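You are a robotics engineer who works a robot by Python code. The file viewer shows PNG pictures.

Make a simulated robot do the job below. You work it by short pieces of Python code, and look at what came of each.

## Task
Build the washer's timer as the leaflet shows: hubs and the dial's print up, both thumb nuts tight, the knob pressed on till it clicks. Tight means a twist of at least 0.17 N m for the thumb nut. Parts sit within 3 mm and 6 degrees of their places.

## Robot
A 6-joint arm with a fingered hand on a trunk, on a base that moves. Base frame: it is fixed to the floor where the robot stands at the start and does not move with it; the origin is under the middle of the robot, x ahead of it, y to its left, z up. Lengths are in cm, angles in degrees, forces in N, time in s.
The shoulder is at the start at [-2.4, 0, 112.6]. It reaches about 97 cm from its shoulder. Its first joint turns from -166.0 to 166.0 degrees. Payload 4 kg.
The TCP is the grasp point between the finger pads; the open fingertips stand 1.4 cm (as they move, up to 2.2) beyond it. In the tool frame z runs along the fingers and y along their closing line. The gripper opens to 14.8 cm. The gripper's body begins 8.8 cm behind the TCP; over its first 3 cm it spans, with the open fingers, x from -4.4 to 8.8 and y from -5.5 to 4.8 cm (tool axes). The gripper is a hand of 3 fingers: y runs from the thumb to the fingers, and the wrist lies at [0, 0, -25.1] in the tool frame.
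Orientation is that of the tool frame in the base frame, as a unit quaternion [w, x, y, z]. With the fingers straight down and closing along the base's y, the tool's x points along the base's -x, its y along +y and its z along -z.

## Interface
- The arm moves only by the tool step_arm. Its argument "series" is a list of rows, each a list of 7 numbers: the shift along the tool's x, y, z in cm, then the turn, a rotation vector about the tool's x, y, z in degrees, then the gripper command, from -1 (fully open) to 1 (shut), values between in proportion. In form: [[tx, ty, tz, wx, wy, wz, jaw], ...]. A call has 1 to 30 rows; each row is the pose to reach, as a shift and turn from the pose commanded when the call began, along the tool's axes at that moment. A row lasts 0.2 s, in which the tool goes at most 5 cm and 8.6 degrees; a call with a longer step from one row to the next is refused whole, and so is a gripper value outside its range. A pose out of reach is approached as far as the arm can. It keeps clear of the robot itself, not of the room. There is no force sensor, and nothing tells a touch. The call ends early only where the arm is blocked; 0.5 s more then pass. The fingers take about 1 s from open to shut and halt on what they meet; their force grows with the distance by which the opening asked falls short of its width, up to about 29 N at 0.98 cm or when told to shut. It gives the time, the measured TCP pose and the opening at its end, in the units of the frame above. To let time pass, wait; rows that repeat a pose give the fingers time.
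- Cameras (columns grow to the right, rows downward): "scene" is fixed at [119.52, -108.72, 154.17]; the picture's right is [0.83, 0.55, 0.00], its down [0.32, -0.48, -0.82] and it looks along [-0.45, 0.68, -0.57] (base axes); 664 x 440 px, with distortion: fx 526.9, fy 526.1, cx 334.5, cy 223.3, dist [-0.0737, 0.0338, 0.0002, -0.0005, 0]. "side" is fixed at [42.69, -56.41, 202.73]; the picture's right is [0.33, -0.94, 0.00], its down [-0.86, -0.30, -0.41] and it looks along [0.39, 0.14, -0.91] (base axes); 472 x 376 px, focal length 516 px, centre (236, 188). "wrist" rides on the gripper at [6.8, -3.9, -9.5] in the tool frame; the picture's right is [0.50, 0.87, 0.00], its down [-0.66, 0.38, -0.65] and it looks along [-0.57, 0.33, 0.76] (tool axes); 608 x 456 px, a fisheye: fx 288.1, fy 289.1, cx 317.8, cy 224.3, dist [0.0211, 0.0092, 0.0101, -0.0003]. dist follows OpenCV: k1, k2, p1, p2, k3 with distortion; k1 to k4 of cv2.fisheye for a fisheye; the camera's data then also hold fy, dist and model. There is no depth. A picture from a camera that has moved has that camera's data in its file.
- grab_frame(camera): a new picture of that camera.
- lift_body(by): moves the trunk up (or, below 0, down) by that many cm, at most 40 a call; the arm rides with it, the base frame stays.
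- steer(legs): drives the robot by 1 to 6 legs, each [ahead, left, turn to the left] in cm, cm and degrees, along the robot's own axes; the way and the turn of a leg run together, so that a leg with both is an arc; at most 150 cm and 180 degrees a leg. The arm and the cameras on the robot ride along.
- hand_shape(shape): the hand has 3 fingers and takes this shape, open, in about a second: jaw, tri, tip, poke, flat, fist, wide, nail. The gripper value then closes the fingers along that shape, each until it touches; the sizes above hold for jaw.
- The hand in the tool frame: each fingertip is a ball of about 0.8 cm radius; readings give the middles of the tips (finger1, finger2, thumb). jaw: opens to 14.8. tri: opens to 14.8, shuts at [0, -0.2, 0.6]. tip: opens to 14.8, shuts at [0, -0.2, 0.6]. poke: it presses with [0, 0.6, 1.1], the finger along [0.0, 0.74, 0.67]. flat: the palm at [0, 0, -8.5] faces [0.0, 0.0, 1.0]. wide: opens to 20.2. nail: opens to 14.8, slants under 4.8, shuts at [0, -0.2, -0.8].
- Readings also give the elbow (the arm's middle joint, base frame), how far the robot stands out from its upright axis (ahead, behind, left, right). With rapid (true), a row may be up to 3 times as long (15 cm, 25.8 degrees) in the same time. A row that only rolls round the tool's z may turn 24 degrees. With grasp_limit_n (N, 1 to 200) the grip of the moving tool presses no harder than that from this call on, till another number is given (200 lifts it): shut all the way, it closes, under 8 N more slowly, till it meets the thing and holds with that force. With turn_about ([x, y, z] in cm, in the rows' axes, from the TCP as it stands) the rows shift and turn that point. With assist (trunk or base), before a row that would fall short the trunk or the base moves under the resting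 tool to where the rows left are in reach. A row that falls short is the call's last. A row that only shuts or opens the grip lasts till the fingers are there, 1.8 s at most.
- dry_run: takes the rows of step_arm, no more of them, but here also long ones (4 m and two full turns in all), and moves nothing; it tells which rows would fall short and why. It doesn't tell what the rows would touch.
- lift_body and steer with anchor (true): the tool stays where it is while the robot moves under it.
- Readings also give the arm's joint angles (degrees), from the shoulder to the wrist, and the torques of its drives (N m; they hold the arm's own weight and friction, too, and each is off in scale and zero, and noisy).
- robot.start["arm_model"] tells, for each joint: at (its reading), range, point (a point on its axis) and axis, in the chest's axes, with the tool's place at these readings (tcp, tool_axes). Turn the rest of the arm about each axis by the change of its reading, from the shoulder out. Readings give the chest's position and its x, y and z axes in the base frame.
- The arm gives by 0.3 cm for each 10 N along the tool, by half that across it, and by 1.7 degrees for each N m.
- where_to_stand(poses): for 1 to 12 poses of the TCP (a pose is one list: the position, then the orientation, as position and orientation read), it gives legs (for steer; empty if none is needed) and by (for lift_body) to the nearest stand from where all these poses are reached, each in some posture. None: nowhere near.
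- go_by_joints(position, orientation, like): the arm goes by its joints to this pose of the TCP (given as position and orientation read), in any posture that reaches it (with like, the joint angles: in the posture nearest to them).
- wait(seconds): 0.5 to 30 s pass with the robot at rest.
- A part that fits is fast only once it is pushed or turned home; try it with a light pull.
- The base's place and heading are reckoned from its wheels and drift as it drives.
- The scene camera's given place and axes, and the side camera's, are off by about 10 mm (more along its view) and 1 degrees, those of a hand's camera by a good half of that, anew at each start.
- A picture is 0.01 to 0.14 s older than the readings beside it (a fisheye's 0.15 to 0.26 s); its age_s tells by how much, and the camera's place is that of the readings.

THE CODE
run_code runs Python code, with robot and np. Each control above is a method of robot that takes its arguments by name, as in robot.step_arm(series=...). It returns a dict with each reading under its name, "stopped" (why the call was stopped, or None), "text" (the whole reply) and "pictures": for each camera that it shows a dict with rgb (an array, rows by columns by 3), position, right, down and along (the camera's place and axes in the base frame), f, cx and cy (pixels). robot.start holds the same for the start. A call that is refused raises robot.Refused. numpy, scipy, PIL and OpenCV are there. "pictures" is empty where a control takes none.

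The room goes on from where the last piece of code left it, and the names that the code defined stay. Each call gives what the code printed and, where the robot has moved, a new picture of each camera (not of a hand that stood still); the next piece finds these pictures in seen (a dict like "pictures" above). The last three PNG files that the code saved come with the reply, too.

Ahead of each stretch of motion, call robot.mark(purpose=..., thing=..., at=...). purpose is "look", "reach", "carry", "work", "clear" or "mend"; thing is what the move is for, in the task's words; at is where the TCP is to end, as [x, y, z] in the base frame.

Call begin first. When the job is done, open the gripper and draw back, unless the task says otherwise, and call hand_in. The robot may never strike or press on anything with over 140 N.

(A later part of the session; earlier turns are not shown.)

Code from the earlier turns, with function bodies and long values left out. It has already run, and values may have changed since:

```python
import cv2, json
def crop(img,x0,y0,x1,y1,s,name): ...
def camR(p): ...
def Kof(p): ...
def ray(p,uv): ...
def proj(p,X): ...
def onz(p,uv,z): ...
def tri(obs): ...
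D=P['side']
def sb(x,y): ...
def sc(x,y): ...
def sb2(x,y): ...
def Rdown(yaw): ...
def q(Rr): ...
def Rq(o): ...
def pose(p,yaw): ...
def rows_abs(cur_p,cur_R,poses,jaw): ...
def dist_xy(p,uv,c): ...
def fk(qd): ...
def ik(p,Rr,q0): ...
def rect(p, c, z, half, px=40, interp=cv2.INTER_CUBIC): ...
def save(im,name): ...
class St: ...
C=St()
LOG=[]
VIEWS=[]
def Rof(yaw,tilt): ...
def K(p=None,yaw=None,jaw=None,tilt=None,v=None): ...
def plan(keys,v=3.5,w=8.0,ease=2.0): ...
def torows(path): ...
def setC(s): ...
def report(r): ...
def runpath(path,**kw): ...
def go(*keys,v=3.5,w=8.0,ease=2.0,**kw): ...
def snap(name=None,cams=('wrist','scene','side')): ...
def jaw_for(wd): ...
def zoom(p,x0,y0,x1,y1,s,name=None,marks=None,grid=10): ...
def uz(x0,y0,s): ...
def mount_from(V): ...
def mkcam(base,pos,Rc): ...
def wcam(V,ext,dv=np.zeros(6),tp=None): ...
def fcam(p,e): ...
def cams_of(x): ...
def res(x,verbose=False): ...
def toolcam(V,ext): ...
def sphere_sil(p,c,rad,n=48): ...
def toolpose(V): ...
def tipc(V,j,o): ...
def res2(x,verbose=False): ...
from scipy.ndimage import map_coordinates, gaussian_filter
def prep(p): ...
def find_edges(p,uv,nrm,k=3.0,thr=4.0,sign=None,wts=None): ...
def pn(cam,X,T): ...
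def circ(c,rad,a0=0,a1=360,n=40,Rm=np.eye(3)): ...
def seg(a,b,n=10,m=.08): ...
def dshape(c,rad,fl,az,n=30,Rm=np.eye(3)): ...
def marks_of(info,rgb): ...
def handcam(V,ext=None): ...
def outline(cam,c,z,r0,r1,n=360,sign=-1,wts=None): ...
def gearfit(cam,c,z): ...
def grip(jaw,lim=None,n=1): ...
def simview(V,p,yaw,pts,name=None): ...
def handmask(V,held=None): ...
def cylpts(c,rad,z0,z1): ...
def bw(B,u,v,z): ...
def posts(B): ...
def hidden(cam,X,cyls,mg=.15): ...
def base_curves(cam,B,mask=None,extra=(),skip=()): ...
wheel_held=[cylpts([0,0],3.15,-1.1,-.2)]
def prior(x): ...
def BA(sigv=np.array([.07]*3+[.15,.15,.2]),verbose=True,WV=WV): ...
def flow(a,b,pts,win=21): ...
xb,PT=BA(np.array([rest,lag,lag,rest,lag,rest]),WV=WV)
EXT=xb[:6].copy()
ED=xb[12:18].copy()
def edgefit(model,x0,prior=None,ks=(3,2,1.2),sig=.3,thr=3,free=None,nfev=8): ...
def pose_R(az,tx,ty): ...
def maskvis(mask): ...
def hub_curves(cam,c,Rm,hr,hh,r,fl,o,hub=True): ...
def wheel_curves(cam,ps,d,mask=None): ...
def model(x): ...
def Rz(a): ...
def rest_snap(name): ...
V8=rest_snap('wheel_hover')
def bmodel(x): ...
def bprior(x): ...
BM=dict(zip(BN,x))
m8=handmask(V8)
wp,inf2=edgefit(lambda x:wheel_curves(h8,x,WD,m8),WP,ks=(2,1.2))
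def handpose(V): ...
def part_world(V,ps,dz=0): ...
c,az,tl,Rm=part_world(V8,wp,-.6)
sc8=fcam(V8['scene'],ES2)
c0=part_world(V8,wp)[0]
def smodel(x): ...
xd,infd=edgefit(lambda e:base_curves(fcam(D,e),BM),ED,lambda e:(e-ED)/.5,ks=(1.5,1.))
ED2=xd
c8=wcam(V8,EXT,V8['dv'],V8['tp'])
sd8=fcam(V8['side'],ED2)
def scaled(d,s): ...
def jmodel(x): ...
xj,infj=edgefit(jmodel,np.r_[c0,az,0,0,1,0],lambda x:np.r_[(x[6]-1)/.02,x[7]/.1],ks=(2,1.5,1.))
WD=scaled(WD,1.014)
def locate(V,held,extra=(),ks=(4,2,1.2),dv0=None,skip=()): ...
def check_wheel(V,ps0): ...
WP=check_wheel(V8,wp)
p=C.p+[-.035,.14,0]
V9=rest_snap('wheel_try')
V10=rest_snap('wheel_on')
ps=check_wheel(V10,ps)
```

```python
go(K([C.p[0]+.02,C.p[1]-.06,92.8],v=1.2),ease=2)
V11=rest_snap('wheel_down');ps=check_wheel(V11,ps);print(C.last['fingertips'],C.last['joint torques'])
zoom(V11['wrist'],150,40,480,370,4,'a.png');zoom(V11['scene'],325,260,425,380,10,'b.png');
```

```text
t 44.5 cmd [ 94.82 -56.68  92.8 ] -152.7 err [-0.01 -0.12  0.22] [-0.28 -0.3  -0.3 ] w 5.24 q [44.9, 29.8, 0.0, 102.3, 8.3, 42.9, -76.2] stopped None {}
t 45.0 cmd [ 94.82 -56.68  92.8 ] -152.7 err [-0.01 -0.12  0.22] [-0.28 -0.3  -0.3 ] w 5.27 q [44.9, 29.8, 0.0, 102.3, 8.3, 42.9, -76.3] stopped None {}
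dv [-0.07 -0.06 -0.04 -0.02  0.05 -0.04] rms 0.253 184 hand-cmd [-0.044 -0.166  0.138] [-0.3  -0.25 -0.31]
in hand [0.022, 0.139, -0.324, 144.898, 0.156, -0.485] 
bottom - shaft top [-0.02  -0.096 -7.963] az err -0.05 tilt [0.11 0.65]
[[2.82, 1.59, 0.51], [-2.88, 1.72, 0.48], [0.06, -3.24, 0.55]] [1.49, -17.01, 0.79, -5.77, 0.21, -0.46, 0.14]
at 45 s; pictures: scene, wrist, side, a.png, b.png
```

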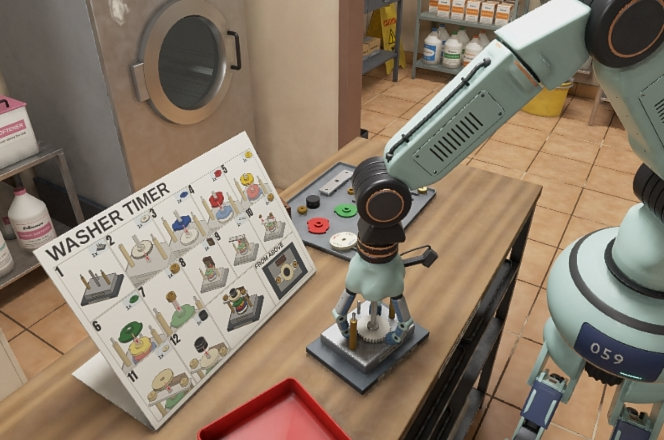

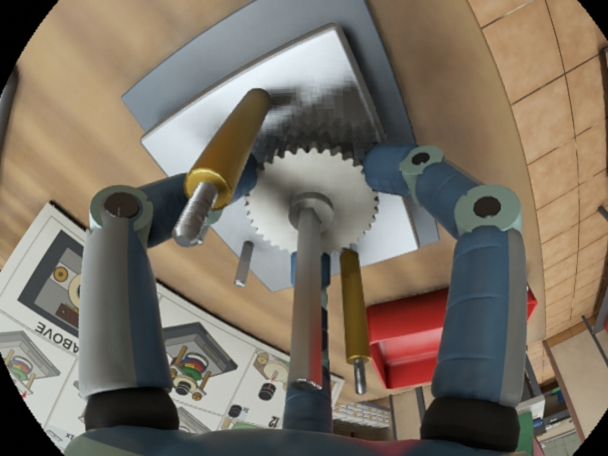

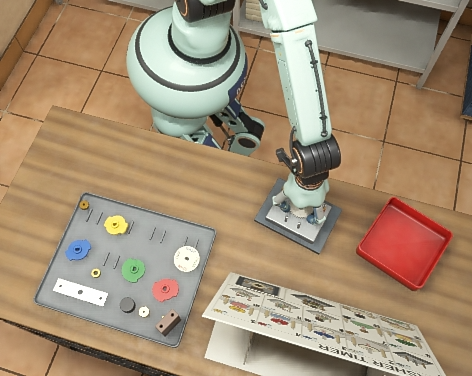

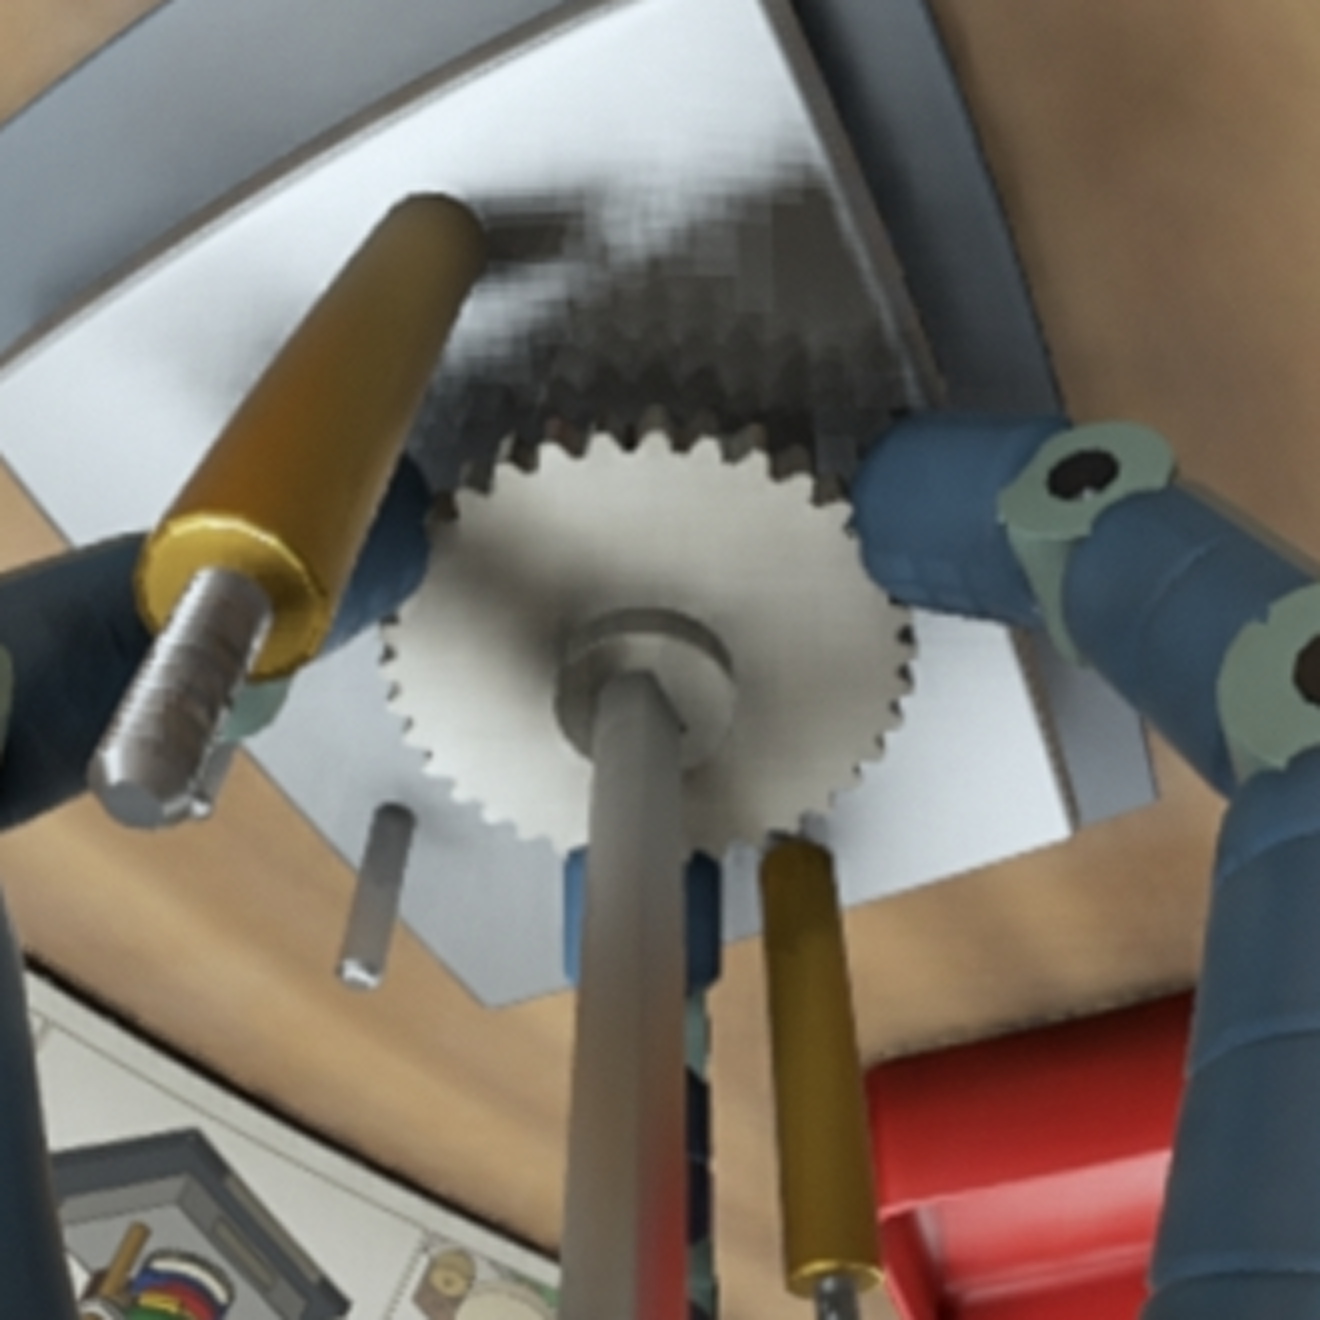

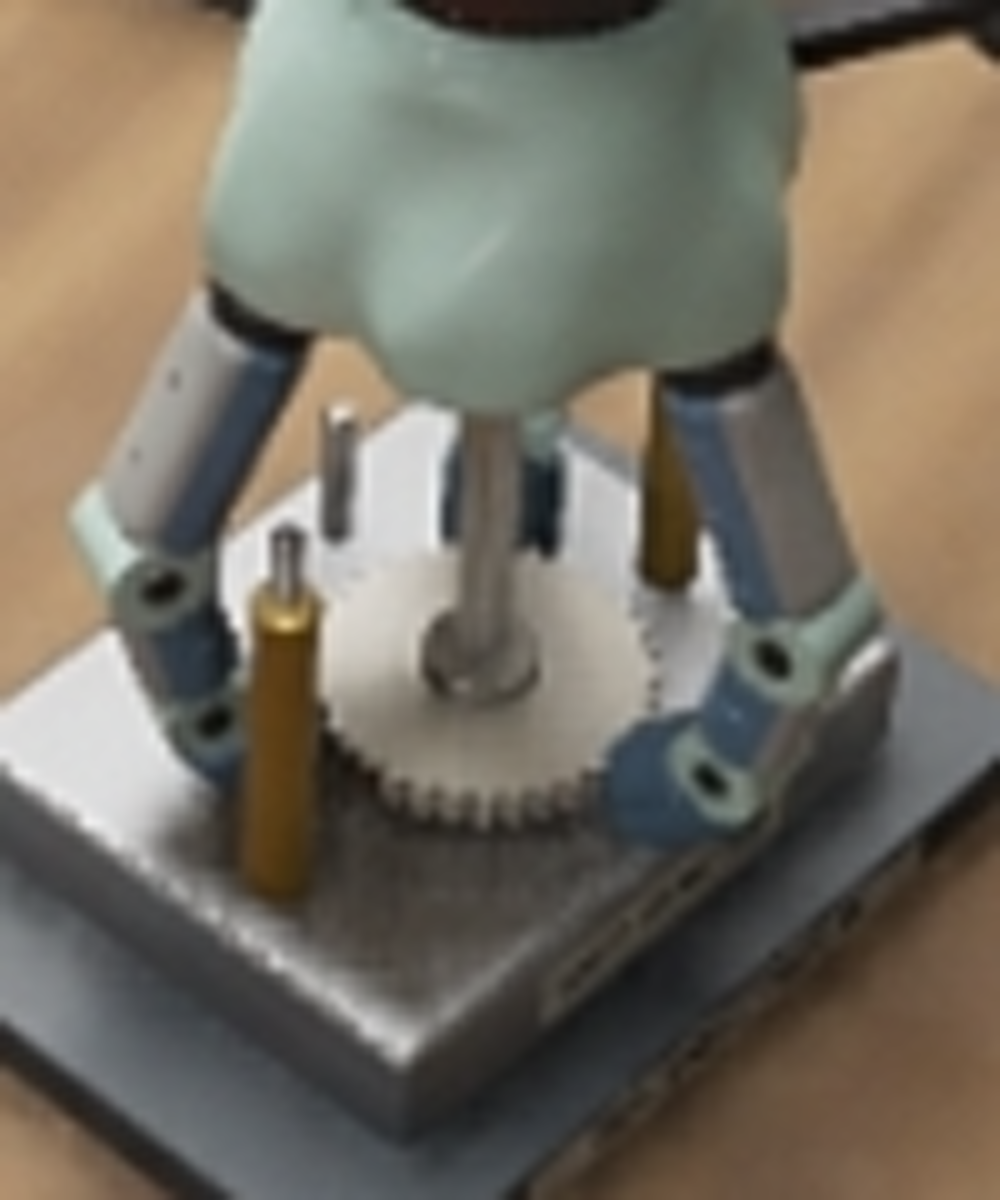

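```python
cA={i:wcam(VIEWS[i],EXT,VIEWS[i]['dv']) for i in [0,1,2,4,5,7]}
def deco(im,half,px,txt=None):
    im=im.copy();c=im.shape[0]//2
    for a in range(0,360,30):
        u=np.array([np.cos(np.radians(a)),-np.sin(np.radians(a))]);cv2.line(im,tuple((c+u*(half-.25)*px).astype(int)),tuple((c+u*half*px).astype(int)),(255,255,255),1)
    if txt: cv2.putText(im,txt,(4,16),0,.55,(255,255,255),1)
    return im
rowsI=[]
for k,vs in [('blue',[1,2,4]),('red',[0,1,5]),('yellow',[1,2,4]),('green',[1,2,4])]:
    rowsI.append(np.vstack([deco(rect(cA[i],PT[k],PT[k][2]-.45,3.4,55),3.4,55,k+str(i)) for i in vs]))
save(np.hstack(rowsI),'a.png')
```

```text
at 45 s; pictures: a.png
```

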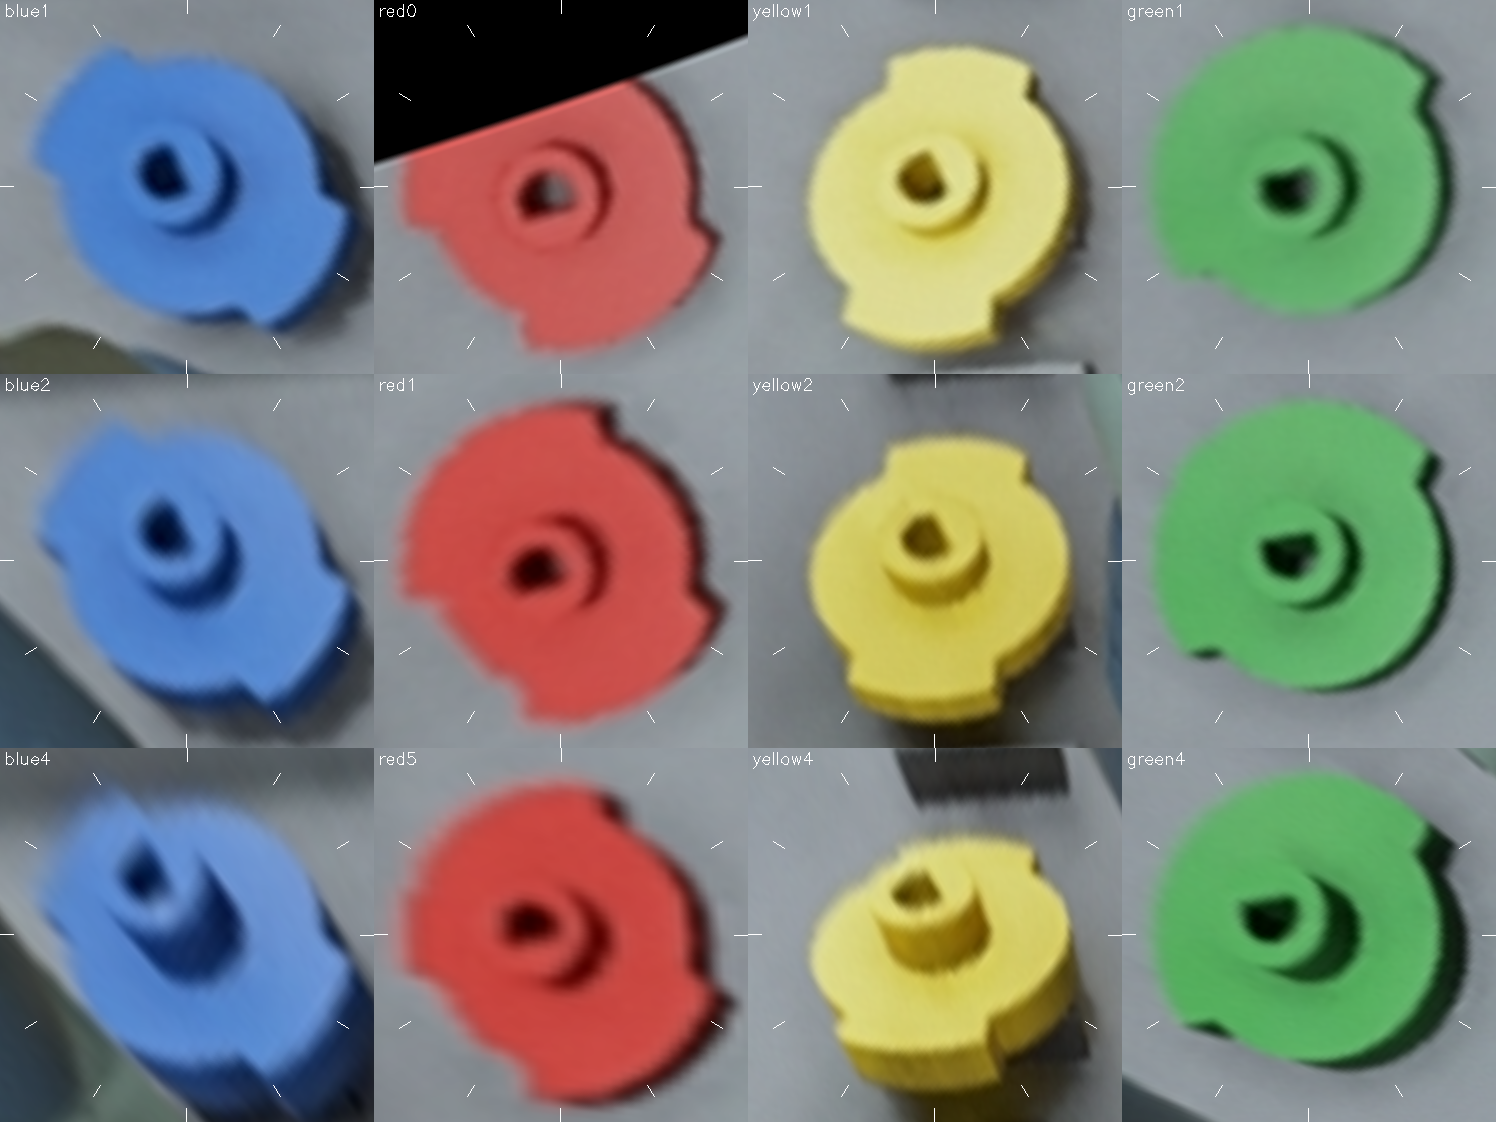

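```python
def cam_curves(cam,ps,d,lob,mask=None,hub=True):
    c=np.array(ps[:3]);Rm=pose_R(*ps[3:6]);rb,rl,hr,hh,r,fl,th=d;o=dict(vis=maskvis(mask)) if mask is not None else {}
    dd=Rm.T@(cam['position']-c);out=[];L=list(lob)+[lob[0]+360];u=lambda a:Rm@np.array([np.cos(np.radians(a)),np.sin(np.radians(a)),0])
    for i in range(len(lob)):
        rad=rl if i%2==0 else rb;mg=3 if i%2==0 else 8
        out.append((cam,*circ(c,rad,L[i]+mg,L[i+1]-mg,24,Rm),dict(o)))
        def vis(cam,X,uv,rad=rad):
            q_=(X-c)@Rm;ok=((dd[:2]-q_[:,:2])*q_[:,:2]).sum(1)/rad/np.linalg.norm(dd-q_,axis=1)>.3
            return ok&(maskvis(mask)(cam,X,uv) if mask is not None else True)
        out.append((cam,*circ(c-Rm[:,2]*th,rad,L[i]+mg+3,L[i+1]-mg-3,12,Rm),dict(vis=vis,w=.4)))
        out.append((cam,*seg(c+rb*u(L[i]),c+rl*u(L[i]),3,.35),dict(o)))
    return out+hub_curves(cam,c,Rm,hr,hh,r,fl,o)
CD0=np.array([2.37,2.85,.95,.5,.52,.265,.5]);CAM={}
for i in cA: VIEWS[i]['hm']=handmask(VIEWS[i],wheel_held if i>=4 else None);prep(VIEWS[i]['wrist']);cA[i]=wcam(VIEWS[i],EXT,VIEWS[i]['dv'])
init={'blue':(22,[118,173,300,352],[1,2,4],(0,0)),'red':(-75,[76,192,256,344],[0,1,5],(0,0)),'yellow':(135,[53,110,238,295],[1,2,4],(-12,0)),'green':(100,[42,217],[1,2,4,7],(0,0))}
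ims=[]
for k,(az,lob,vs,tl) in init.items():
    lob=np.array(lob,float);x=np.r_[PT[k]-[0,0,.5],az,tl,CD0,lob]
    if k=='yellow': x[1]-=.1
    mdl=lambda x:sum([cam_curves(cA[i],x[:6],x[6:13],x[13:]-x[3],VIEWS[i]['hm']) for i in vs],[])
    x,inf=edgefit(mdl,x,lambda x:np.r_[(x[6:13]-CD0)/np.array([.1,.1,.02,.03,.01,.01,.1]),(x[13:]-lob)/5],ks=(2.5,2,1.5,1.2))
    CAM[k]=dict(ps=x[:6].copy(),d=x[6:13].copy(),lob=x[13:]-x[3]);print(k,x[:6].round(2).tolist(),x[6:13].round(3).tolist(),x[13:].round(1),'rel',(x[13:]-x[3]).round(1),round(inf['rms'],2),inf['sd'][3].round(1))
    col=[]
    for i in vs[:3]:
        u,v=proj(cA[i],x[:3]);x0=int(np.clip(u-45,0,518));y0=int(np.clip(v-40,0,376));col.append(zoom(cA[i],x0,y0,x0+90,y0+80,4.4,marks=marks_of(inf,cA[i]['rgb'])))
    ims.append(np.vstack(col))
save(np.hstack(ims),'a.png')
```

```text
blue [67.7, -12.67, 89.57, 18.36, 0.55, 0.43] [2.326, 2.862, 0.904, 0.495, 0.477, 0.26, 0.453] [114.  173.6 294.6 354.9] rel [ 95.7 155.2 276.2 336.6] 0.16 2.2
red [66.73, -34.85, 88.85, -65.87, -0.1, -0.47] [2.33, 2.883, 0.935, 0.487, 0.499, 0.267, 0.498] [ 74.8 194.6 255.2 344.5] rel [140.7 260.5 321.1 410.4] 0.12 1.9
yellow [76.24, -17.91, 89.49, 138.44, -11.69, -0.85] [2.347, 2.894, 0.938, 0.522, 0.506, 0.296, 0.462] [ 56.3 116.  236.2 296.2] rel [-82.1 -22.5  97.8 157.7] 0.14 3.9
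green [68.35, -26.48, 88.88, 102.41, -0.08, 0.13] [2.33, 2.877, 0.902, 0.51, 0.485, 0.254, 0.459] [ 40.1 219.4] rel [-62.4 117. ] 0.14 1.5
at 45 s; pictures: a.png
```

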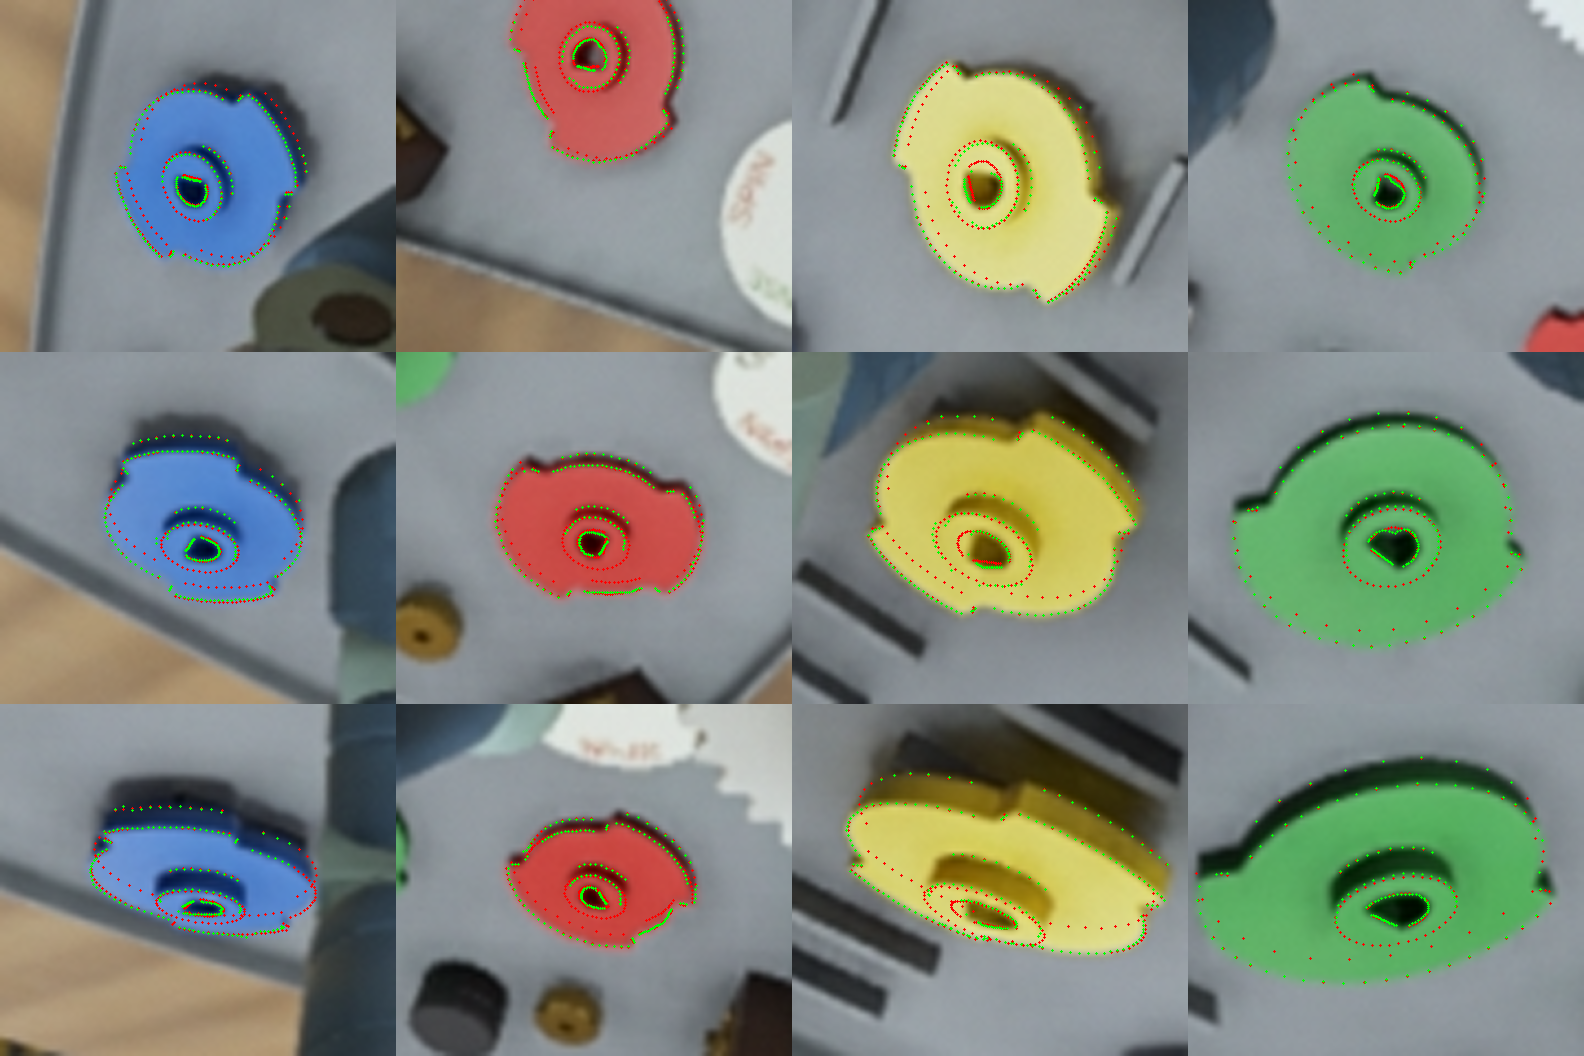

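```python
go(K(C.p+[0,.06,-.22],v=.3),ease=1)
robot.mark(purpose="clear",thing="white wheel",at=[94.8,-56.7,102.5])
grip(jaw_for(6.6))
Va=snap('wheel_released')
go(K([94.82,-56.7,101.8],v=2.5))
Vb=snap('wheel_seated')
robot.mark(purpose="reach",thing="blue cam",at=[67.4,-12.5,89.95])
go(K([91,-50,103.5],-148),K([71,-18,98],-128,v=4),K([67.4,-12.46,93],-125.7,v=2.5),K([67.4,-12.46,89.95],v=1.5))
V12=rest_snap('blue_pre');print(C.last['fingertips'])
zoom(Vb['wrist'],180,0,450,270,4,'b.png');zoom(V12['wrist'],220,120,410,290,6,'a.png');
```

```text
t 45.7 cmd [ 94.82 -56.62  92.58] -152.7 err [-0.   -0.17  0.42] [-0.11 -0.03 -0.3 ] w 5.27 q [44.8, 29.8, 0.0, 102.4, 8.0, 42.6, -75.9] stopped None {}
t 47.0 cmd [ 94.82 -56.62  92.58] -152.7 err [-0.03 -0.15  0.47] [-0.25  0.06 -0.3 ] w 6.93 q [44.9, 29.6, 0.0, 102.6, 8.0, 42.5, -76.0] stopped None {}
[[3.52, 1.99, 0.58], [-3.49, 1.99, 0.55], [-0.01, -4.55, 0.59]]
t 48.6 cmd [ 94.82 -56.7  101.8 ] -152.7 err [-0.14  0.18  0.23] [ 0.11  0.03 -0.19] w 6.56 q [45.9, 21.8, 0.0, 98.5, 6.5, 54.6, -74.9] stopped None {}
t 52.8 cmd [ 67.4  -12.46  89.95] -125.7 err [ 0.26 -0.28  0.14] [-0.05 -0.15 -0.04] w 6.57 q [98.0, 53.0, 0.0, 74.6, 9.3, 54.0, -156.3] stopped None {}
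t 53.3 cmd [ 67.4  -12.46  89.95] -125.7 err [ 0.27 -0.28  0.16] [-0.05 -0.15 -0.04] w 6.57 q [98.0, 53.0, 0.0, 74.6, 9.3, 53.9, -156.3] stopped None {}
[[3.52, 1.99, 0.58], [-3.58, 2.04, 0.57], [0.01, -4.08, 0.64]]
at 53 s; pictures: scene, wrist, side, b.png, a.png
```

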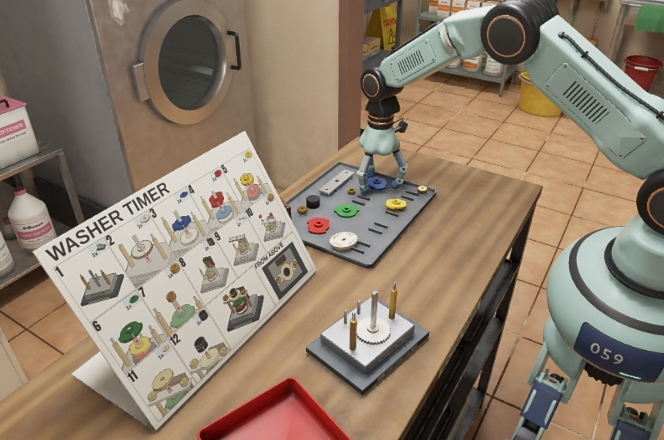

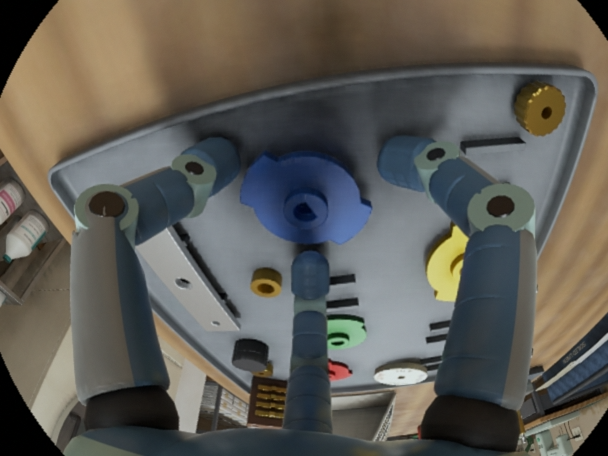

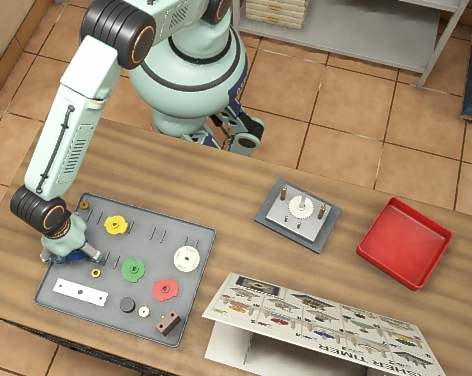

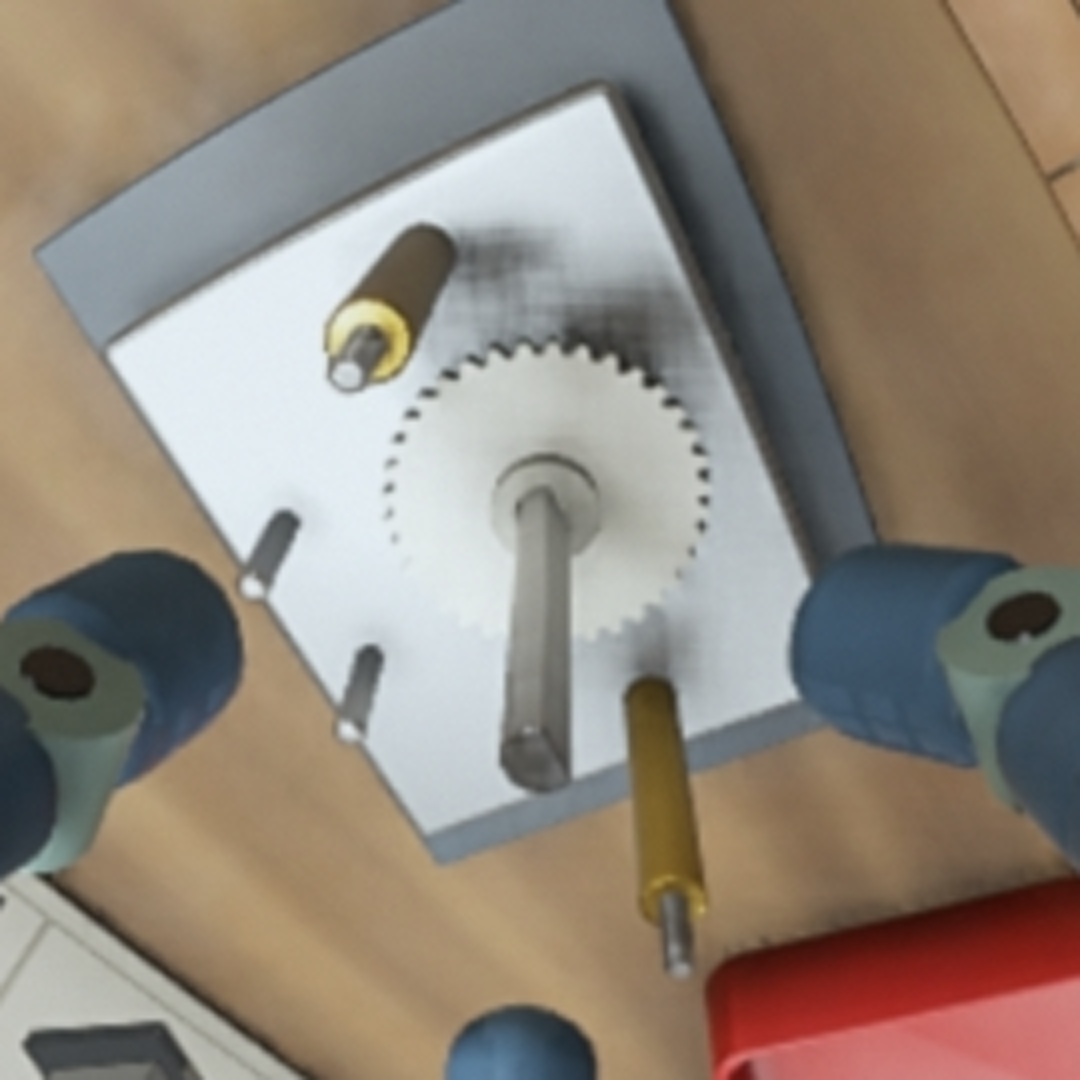

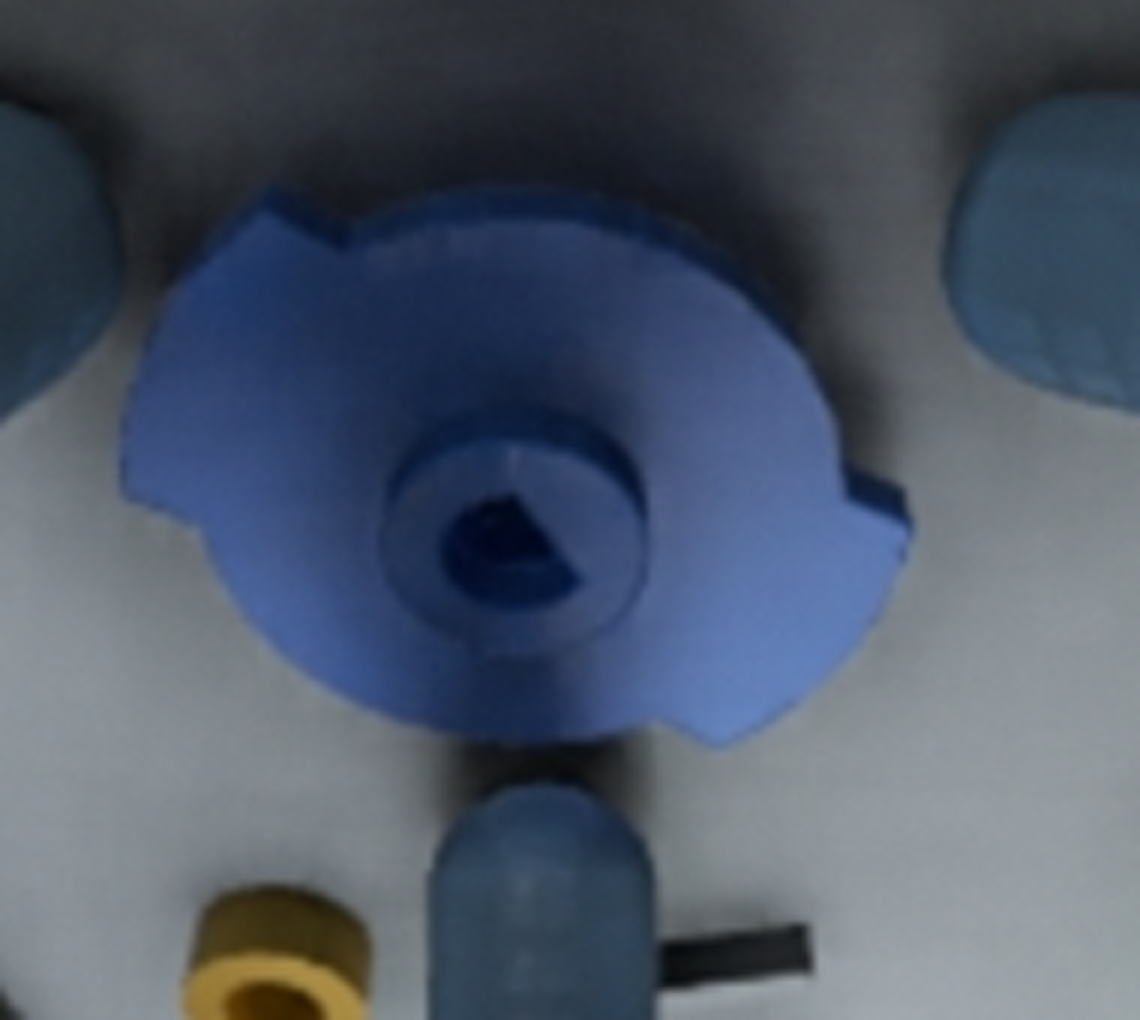

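```python
CD=np.array([2.34,2.89,.945,.5,.51,.265,.5])
LOB={'blue':[90,150,270,330],'red':[150,270,330,420],'green':[-60,120],'yellow':[90,150,270,330]}
def tohand(V,ps):
    c=Rz(-V['yaw']).apply(np.array(ps[:3])-V['p']);return np.r_[c,(ps[3]-V['yaw']+180)%360-180,Rz(-V['yaw']).apply([ps[4],ps[5],0])[:2]]
def fit_cam_hand(V,k,ps0,ks=(6,4,2.5,1.5,1.2),freeflat=False,name=None):
    h=handcam(V);m=handmask(V)
    ps,inf=edgefit(lambda x:cam_curves(h,x,CD,LOB[k],m),ps0,lambda x:np.r_[(x[4:6]-ps0[4:6])/5,(x[2]-ps0[2])/.3],ks=ks,thr=2)
    print(k,'in hand',ps.round(3).tolist(),'rms',round(inf['rms'],3),inf['n'])
    if freeflat:
        # D-hole alone, at the fitted pose
        Rm=pose_R(*ps[3:6]);top=ps[:3]+Rm@[0,0,CD[3]]
        xx,i2=edgefit(lambda x:[(h,*XT,{}) for XT in dshape(top+Rm@[x[3],x[4],0],x[0],x[1],x[2],40,Rm)],[CD[4],CD[5],0,0,0],lambda x:x[3:]/.02,ks=(2,1.2),thr=2);print('  D alone r,fl,daz,dx,dy',xx.round(3))
    if name: zoom(V['wrist'],230,130,400,275,7,name,marks_of(inf,V['wrist']['rgb']))
    return ps
ps0=tohand(V12,np.r_[CAM['blue']['ps'][:3],24.3,0,0]);print(ps0)
ps=fit_cam_hand(V12,'blue',ps0+[.2,-.1,-.1,0,0,0],freeflat=True,name='a.png')
print('world',(V12['p']+V12['R'].apply(Rdown(0).inv().apply(ps[:3]))).round(2),V12['tp'][0]-V12['p'])
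for p_,R_,r_ in LOG: print(r_['time_s'],p_.round(1),(np.array(r_['position'])-p_).round(2),r_['joint torques'],r_['chest position'])
```

```text
[-5.80582962e-03  3.65613273e-01 -3.83914739e-01  1.50000000e+02
  0.00000000e+00  0.00000000e+00]
blue in hand [-0.187, -0.021, -0.009, 147.465, -6.414, 5.977] rms 0.259 92
  D alone r,fl,daz,dx,dy [ 0.474  0.291  5.332 -0.013 -0.047]
world [ 67.49 -12.3   89.94] [ 0.36343697 -0.3039039   0.12654135]
26.0 [ 82. -30. 106.] [-0.06  0.21  0.03] [3.18, -15.52, 0.95, -6.39, -0.2, -0.05, 0.1] [129.05, -16.31, 112.99]
28.8 [ 76.5 -27.   98. ] [0.   0.23 0.02] [3.57, -18.4, 0.76, -6.29, -0.08, -0.02, 0.13] [129.06, -16.3, 112.99]
30.7 [ 77.6 -27.8  90. ] [-0.04  0.09  0.04] [3.1, -16.67, 0.84, -4.22, -0.2, 0.54, 0.23] [129.05, -16.31, 113.0]
32.1 [ 77.6 -27.8  90. ] [0.14 0.04 0.07] [3.62, -19.02, 0.5, -5.69, -0.19, 0.04, 0.12] [129.06, -16.31, 112.99]
34.9 [ 87. -45. 104.] [-0.13 -0.23  0.18] [3.0, -15.5, 0.77, -7.0, -0.16, 0.1, 0.15] [129.05, -16.3, 112.99]
36.4 [ 91.  -54.3 103.3] [-0.08 -0.02  0.22] [3.25, -17.17, 0.8, -6.57, -0.08, -0.04, 0.14] [129.05, -16.31, 112.99]
36.9 [ 91.  -54.3 103.3] [-0.09  0.    0.23] [2.56, -17.41, 0.75, -6.64, -0.15, 0.06, 0.17] [129.06, -16.31, 112.99]
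38.6 [ 94.9 -56.8 101.1] [ 0.02 -0.08  0.13] [2.73, -16.65, 0.93, -6.29, -0.08, 0.01, 0.13] [129.05, -16.32, 112.99]
39.1 [ 94.9 -56.8 101.1] [ 0.03 -0.06  0.12] [2.82, -16.88, 0.71, -6.46, -0.19, 0.06, 0.14] [129.06, -16.31, 112.99]
40.3 [ 94.8 -56.6 100.7] [ 0.08 -0.1   0.04] [2.31, -17.2, 0.84, -6.39, -0.19, -0.02, 0.15] [129.06, -16.31, 112.99]
40.8 [ 94.8 -56.6 100.7] [ 0.08 -0.1   0.05] [2.41, -16.91, 0.68, -6.51, -0.18, 0.06, 0.16] [129.06, -16.31, 112.99]
42.1 [ 94.8 -56.6  99.4] [0.1  0.09 0.06] [2.81, -16.85, 0.92, -6.05, -0.39, -0.11, 0.1] [129.06, -16.32, 112.99]
42.6 [ 94.8 -56.6  99.4] [0.1  0.09 0.06] [2.76, -17.0, 0.56, -6.39, -0.36, -0.07, 0.15] [129.07, -16.31, 112.99]
44.5 [ 94.8 -56.7  92.8] [-0.01 -0.12  0.22] [1.61, -16.49, 0.73, -5.7, 0.22, -0.55, 0.05] [129.03, -16.19, 112.99]
45.0 [ 94.8 -56.7  92.8] [-0.01 -0.12  0.22] [1.49, -17.01, 0.79, -5.77, 0.21, -0.46, 0.14] [129.03, -16.2, 112.99]
45.7 [ 94.8 -56.6  92.6] [-0.   -0.17  0.42] [2.2, -13.99, 0.65, -3.51, -0.28, -0.26, 0.11] [129.07, -16.19, 113.0]
47.0 [ 94.8 -56.6  92.6] [-0.03 -0.15  0.47] [1.37, -12.76, 0.77, -2.89, 0.15, 0.03, 0.11] [129.05, -16.18, 112.99]
48.6 [ 94.8 -56.7 101.8] [-0.14  0.18  0.23] [2.83, -16.26, 0.75, -6.61, -0.16, 0.08, 0.1] [129.05, -16.3, 112.99]
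52.8 [ 67.4 -12.5  90. ] [ 0.26 -0.28  0.14] [3.86, -23.05, 0.98, -6.34, -0.24, -0.07, 0.18] [129.04, -16.3, 112.99]
53.3 [ 67.4 -12.5  90. ] [ 0.27 -0.28  0.16] [4.11, -22.8, 0.76, -6.31, -0.21, 0.04, 0.16] [129.05, -16.3, 112.99]
at 53 s; pictures: a.png
```

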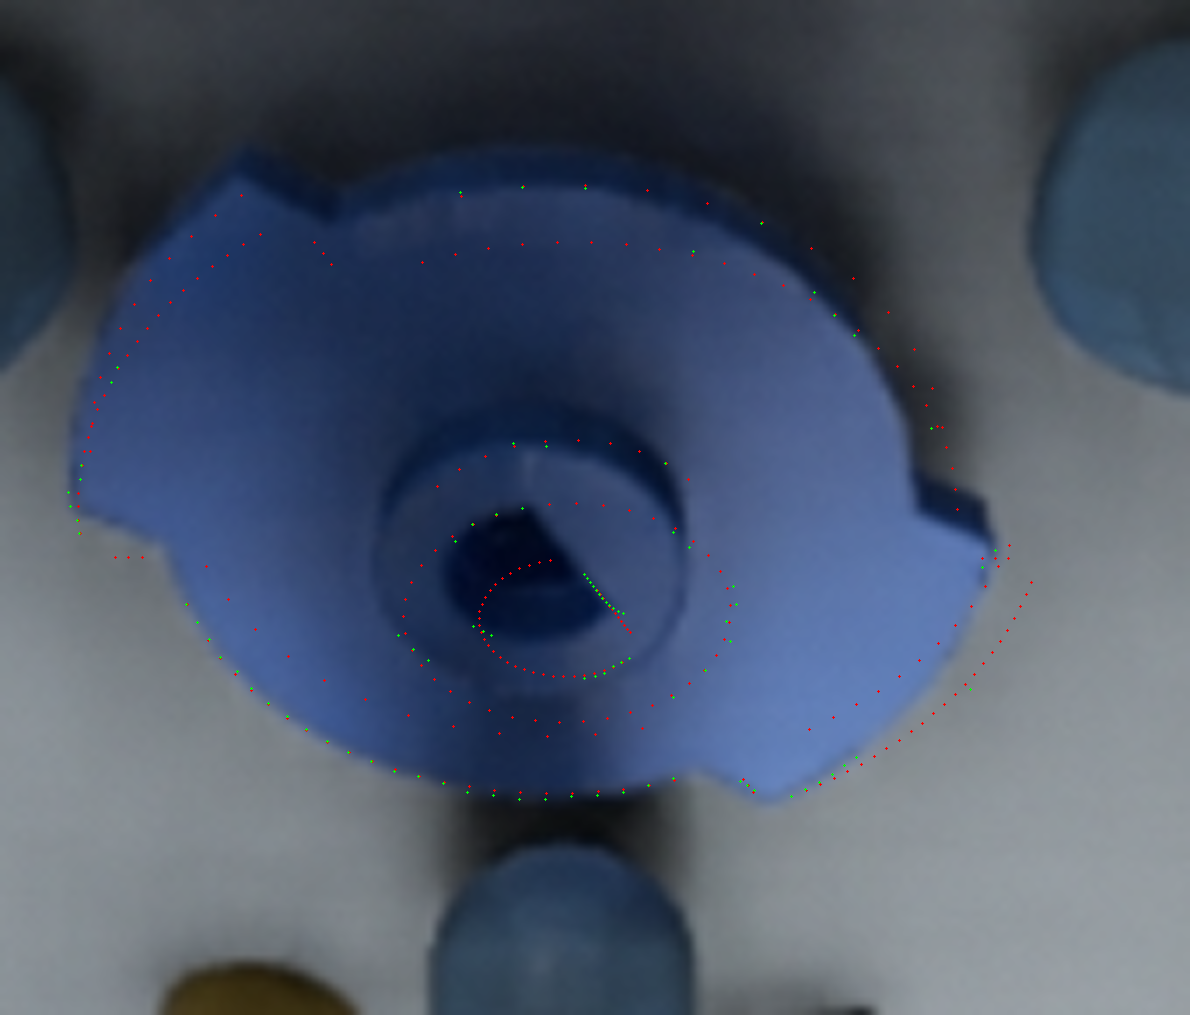

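```python
def coarse(curves,cam,x0,grid,blur=1.0):
    # grid: dict index -> offsets; maximises the edge strength across the model's curves
    import itertools
    f=np.log(gaussian_filter(cam['rgb'].astype(float),(blur,blur,0))+15);gy,gx=np.gradient(f,axis=(0,1))
    M=curves(np.array(x0,float));ok=[];W=[]
    for c_,X,T,o in M:
        uv=np.atleast_2d(proj(c_,X));v=o['vis'](c_,X,uv) if o.get('vis') else np.ones(len(X),bool);ok.append(v);W.append(np.full(len(X),o.get('w',1.)))
    ok=np.concatenate(ok);W=np.concatenate(W)[ok];best=(-1,None)
    outer=[k for k in grid if k>1]
    dx,dy=np.meshgrid(grid[0],grid[1]);dxy=np.c_[dx.ravel(),dy.ravel(),np.zeros(dx.size)]
    for offs in itertools.product(*[grid[k] for k in outer]):
        x=np.array(x0,float);x[outer]+=offs;M=curves(x);X=np.concatenate([m[1] for m in M])[ok];T=np.concatenate([m[2] for m in M])[ok]
        _,n=pn(cam,X,T);uv=proj(cam,(X[None]+dxy[:,None]).reshape(-1,3)).reshape(len(dxy),len(X),2)
        iu=np.clip(np.round(uv[...,0]).astype(int),0,f.shape[1]-1);iv=np.clip(np.round(uv[...,1]).astype(int),0,f.shape[0]-1)
        g=np.linalg.norm(gx[iv,iu]*n[None,:,0,None]+gy[iv,iu]*n[None,:,1,None],axis=-1);sc=(np.sqrt(np.minimum(g,.25))*W).sum(1);j=sc.argmax()
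        if sc[j]>best[0]: x[:2]+=dxy[j,:2];best=(sc[j],x)
    return best[1]
GX=np.arange(-.8,.81,.04)
def fit_cam_hand(V,k,ps0,freeflat=False,name=None,search=True,zs=(-.15,0,.15),azs=np.arange(-6,6.1,2)):
    h=handcam(V);m=handmask(V);cv=lambda x:cam_curves(h,x,CD,LOB[k],m)
    x0=coarse(cv,h,ps0,{0:GX,1:GX,2:zs,3:azs}) if search else ps0
    ps,inf=edgefit(cv,x0,lambda x:np.r_[(x[4:6]-ps0[4:6])/5,(x[2]-ps0[2])/.3],ks=(2.5,2,1.5,1.2),thr=2)
    print(k,'in hand',ps.round(3).tolist(),'rms',round(inf['rms'],3),inf['n'])
    if freeflat:
        Rm=pose_R(*ps[3:6]);top=ps[:3]+Rm@[0,0,CD[3]]
        xx,i2=edgefit(lambda x:[(h,*XT,{}) for XT in dshape(top+Rm@[x[3],x[4],0],x[0],x[1],x[2],40,Rm)],[CD[4],CD[5],0,0,0],lambda x:x[3:]/.02,ks=(2,1.2),thr=2);print('  D alone r,fl,daz,dx,dy',xx.round(3))
    if name: zoom(V['wrist'],230,130,400,275,7,name,marks_of(inf,V['wrist']['rgb']))
    return ps
ps=fit_cam_hand(V12,'blue',ps0,freeflat=True,name='a.png')
print('world by cmd',(V12['p']+Rz(V12['yaw']).apply(ps[:3])).round(2),CAM['blue']['ps'][:3].round(2))
```

```text
blue in hand [0.01, -0.145, -0.45, 150.225, -0.222, -0.066] rms 0.172 209
  D alone r,fl,daz,dx,dy [ 5.090e-01  2.840e-01  1.483e+00 -7.000e-03  1.000e-03]
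world by cmd [ 67.28 -12.38  89.5 ] [ 67.7  -12.67  89.57]
at 53 s; pictures: a.png
```

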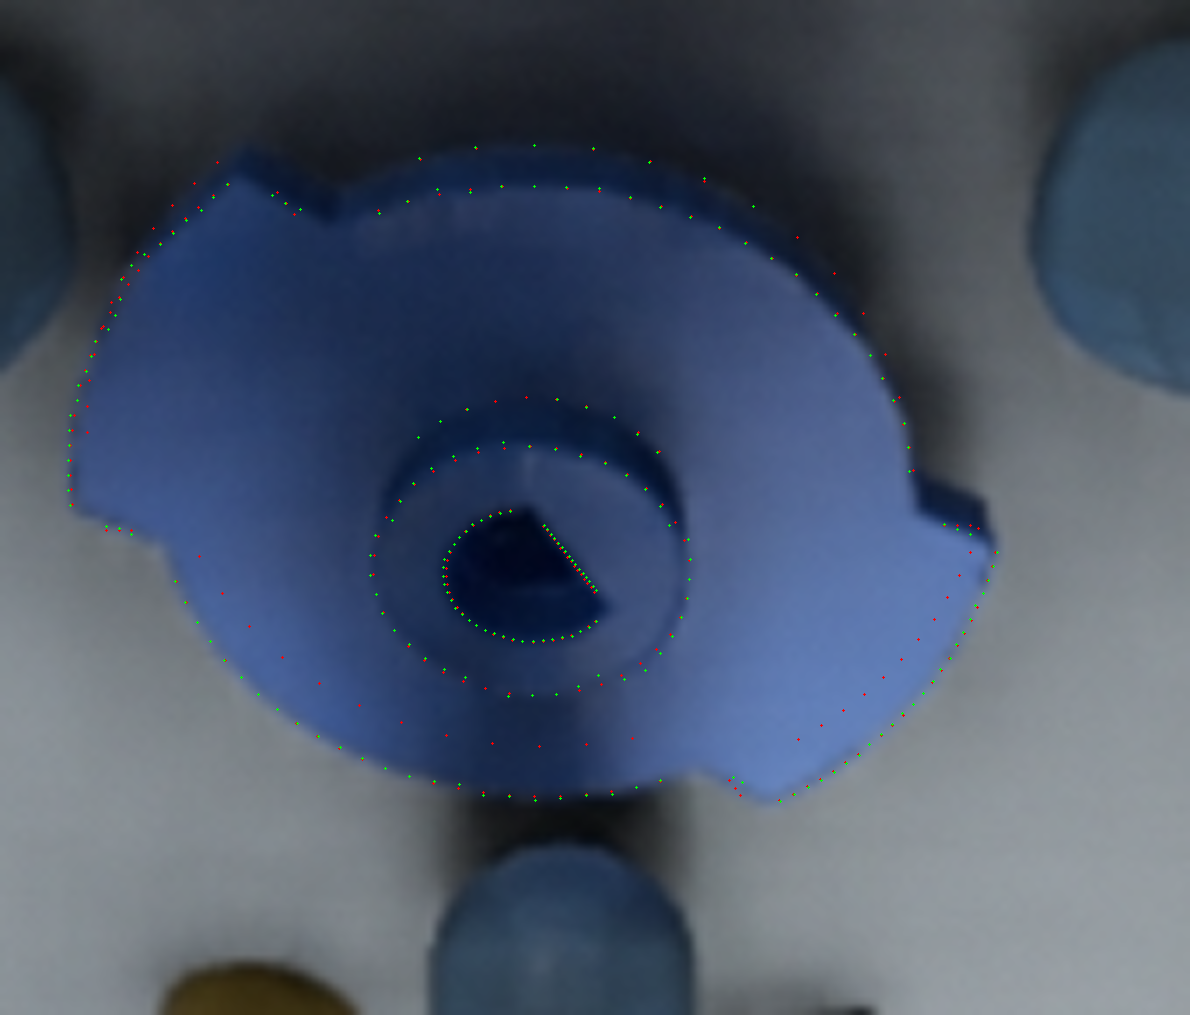

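```python
d=Rz(C.yaw).apply([ps[0]-0,ps[1]-.36,0])
go(K(C.p+d,jaw=jaw_for(6.1),v=.3),ease=1)
grip(1,12)
V13=snap('blue_closed');prep(V13['wrist'])
ps=fit_cam_hand(V13,'blue',np.array([0,.36,-.4,150,0,0]),freeflat=True,name='a.png')
```

```text
t 54.3 cmd [ 66.98 -12.17  89.95] -125.7 err [ 0.16 -0.13 -0.02] [-0.05 -0.15 -0.04] w 6.19 q [98.2, 54.0, 0.0, 72.8, 9.2, 54.8, -156.3] stopped None {}
t 55.8 cmd [ 66.98 -12.17  89.95] -125.7 err [ 0.16 -0.14 -0.02] [-0.05 -0.15 -0.04] w 4.57 q [98.2, 54.0, 0.0, 72.8, 9.2, 54.8, -156.3] stopped None {}
[[2.69, 1.39, 0.52], [-2.67, 1.56, 0.54], [-0.04, -3.02, 0.5]]
blue in hand [0.044, 0.475, -0.291, 151.462, -0.865, 0.397] rms 0.158 165
  D alone r,fl,daz,dx,dy [ 0.514  0.279  0.641 -0.004 -0.001]
at 56 s; pictures: scene, wrist, side, a.png
```

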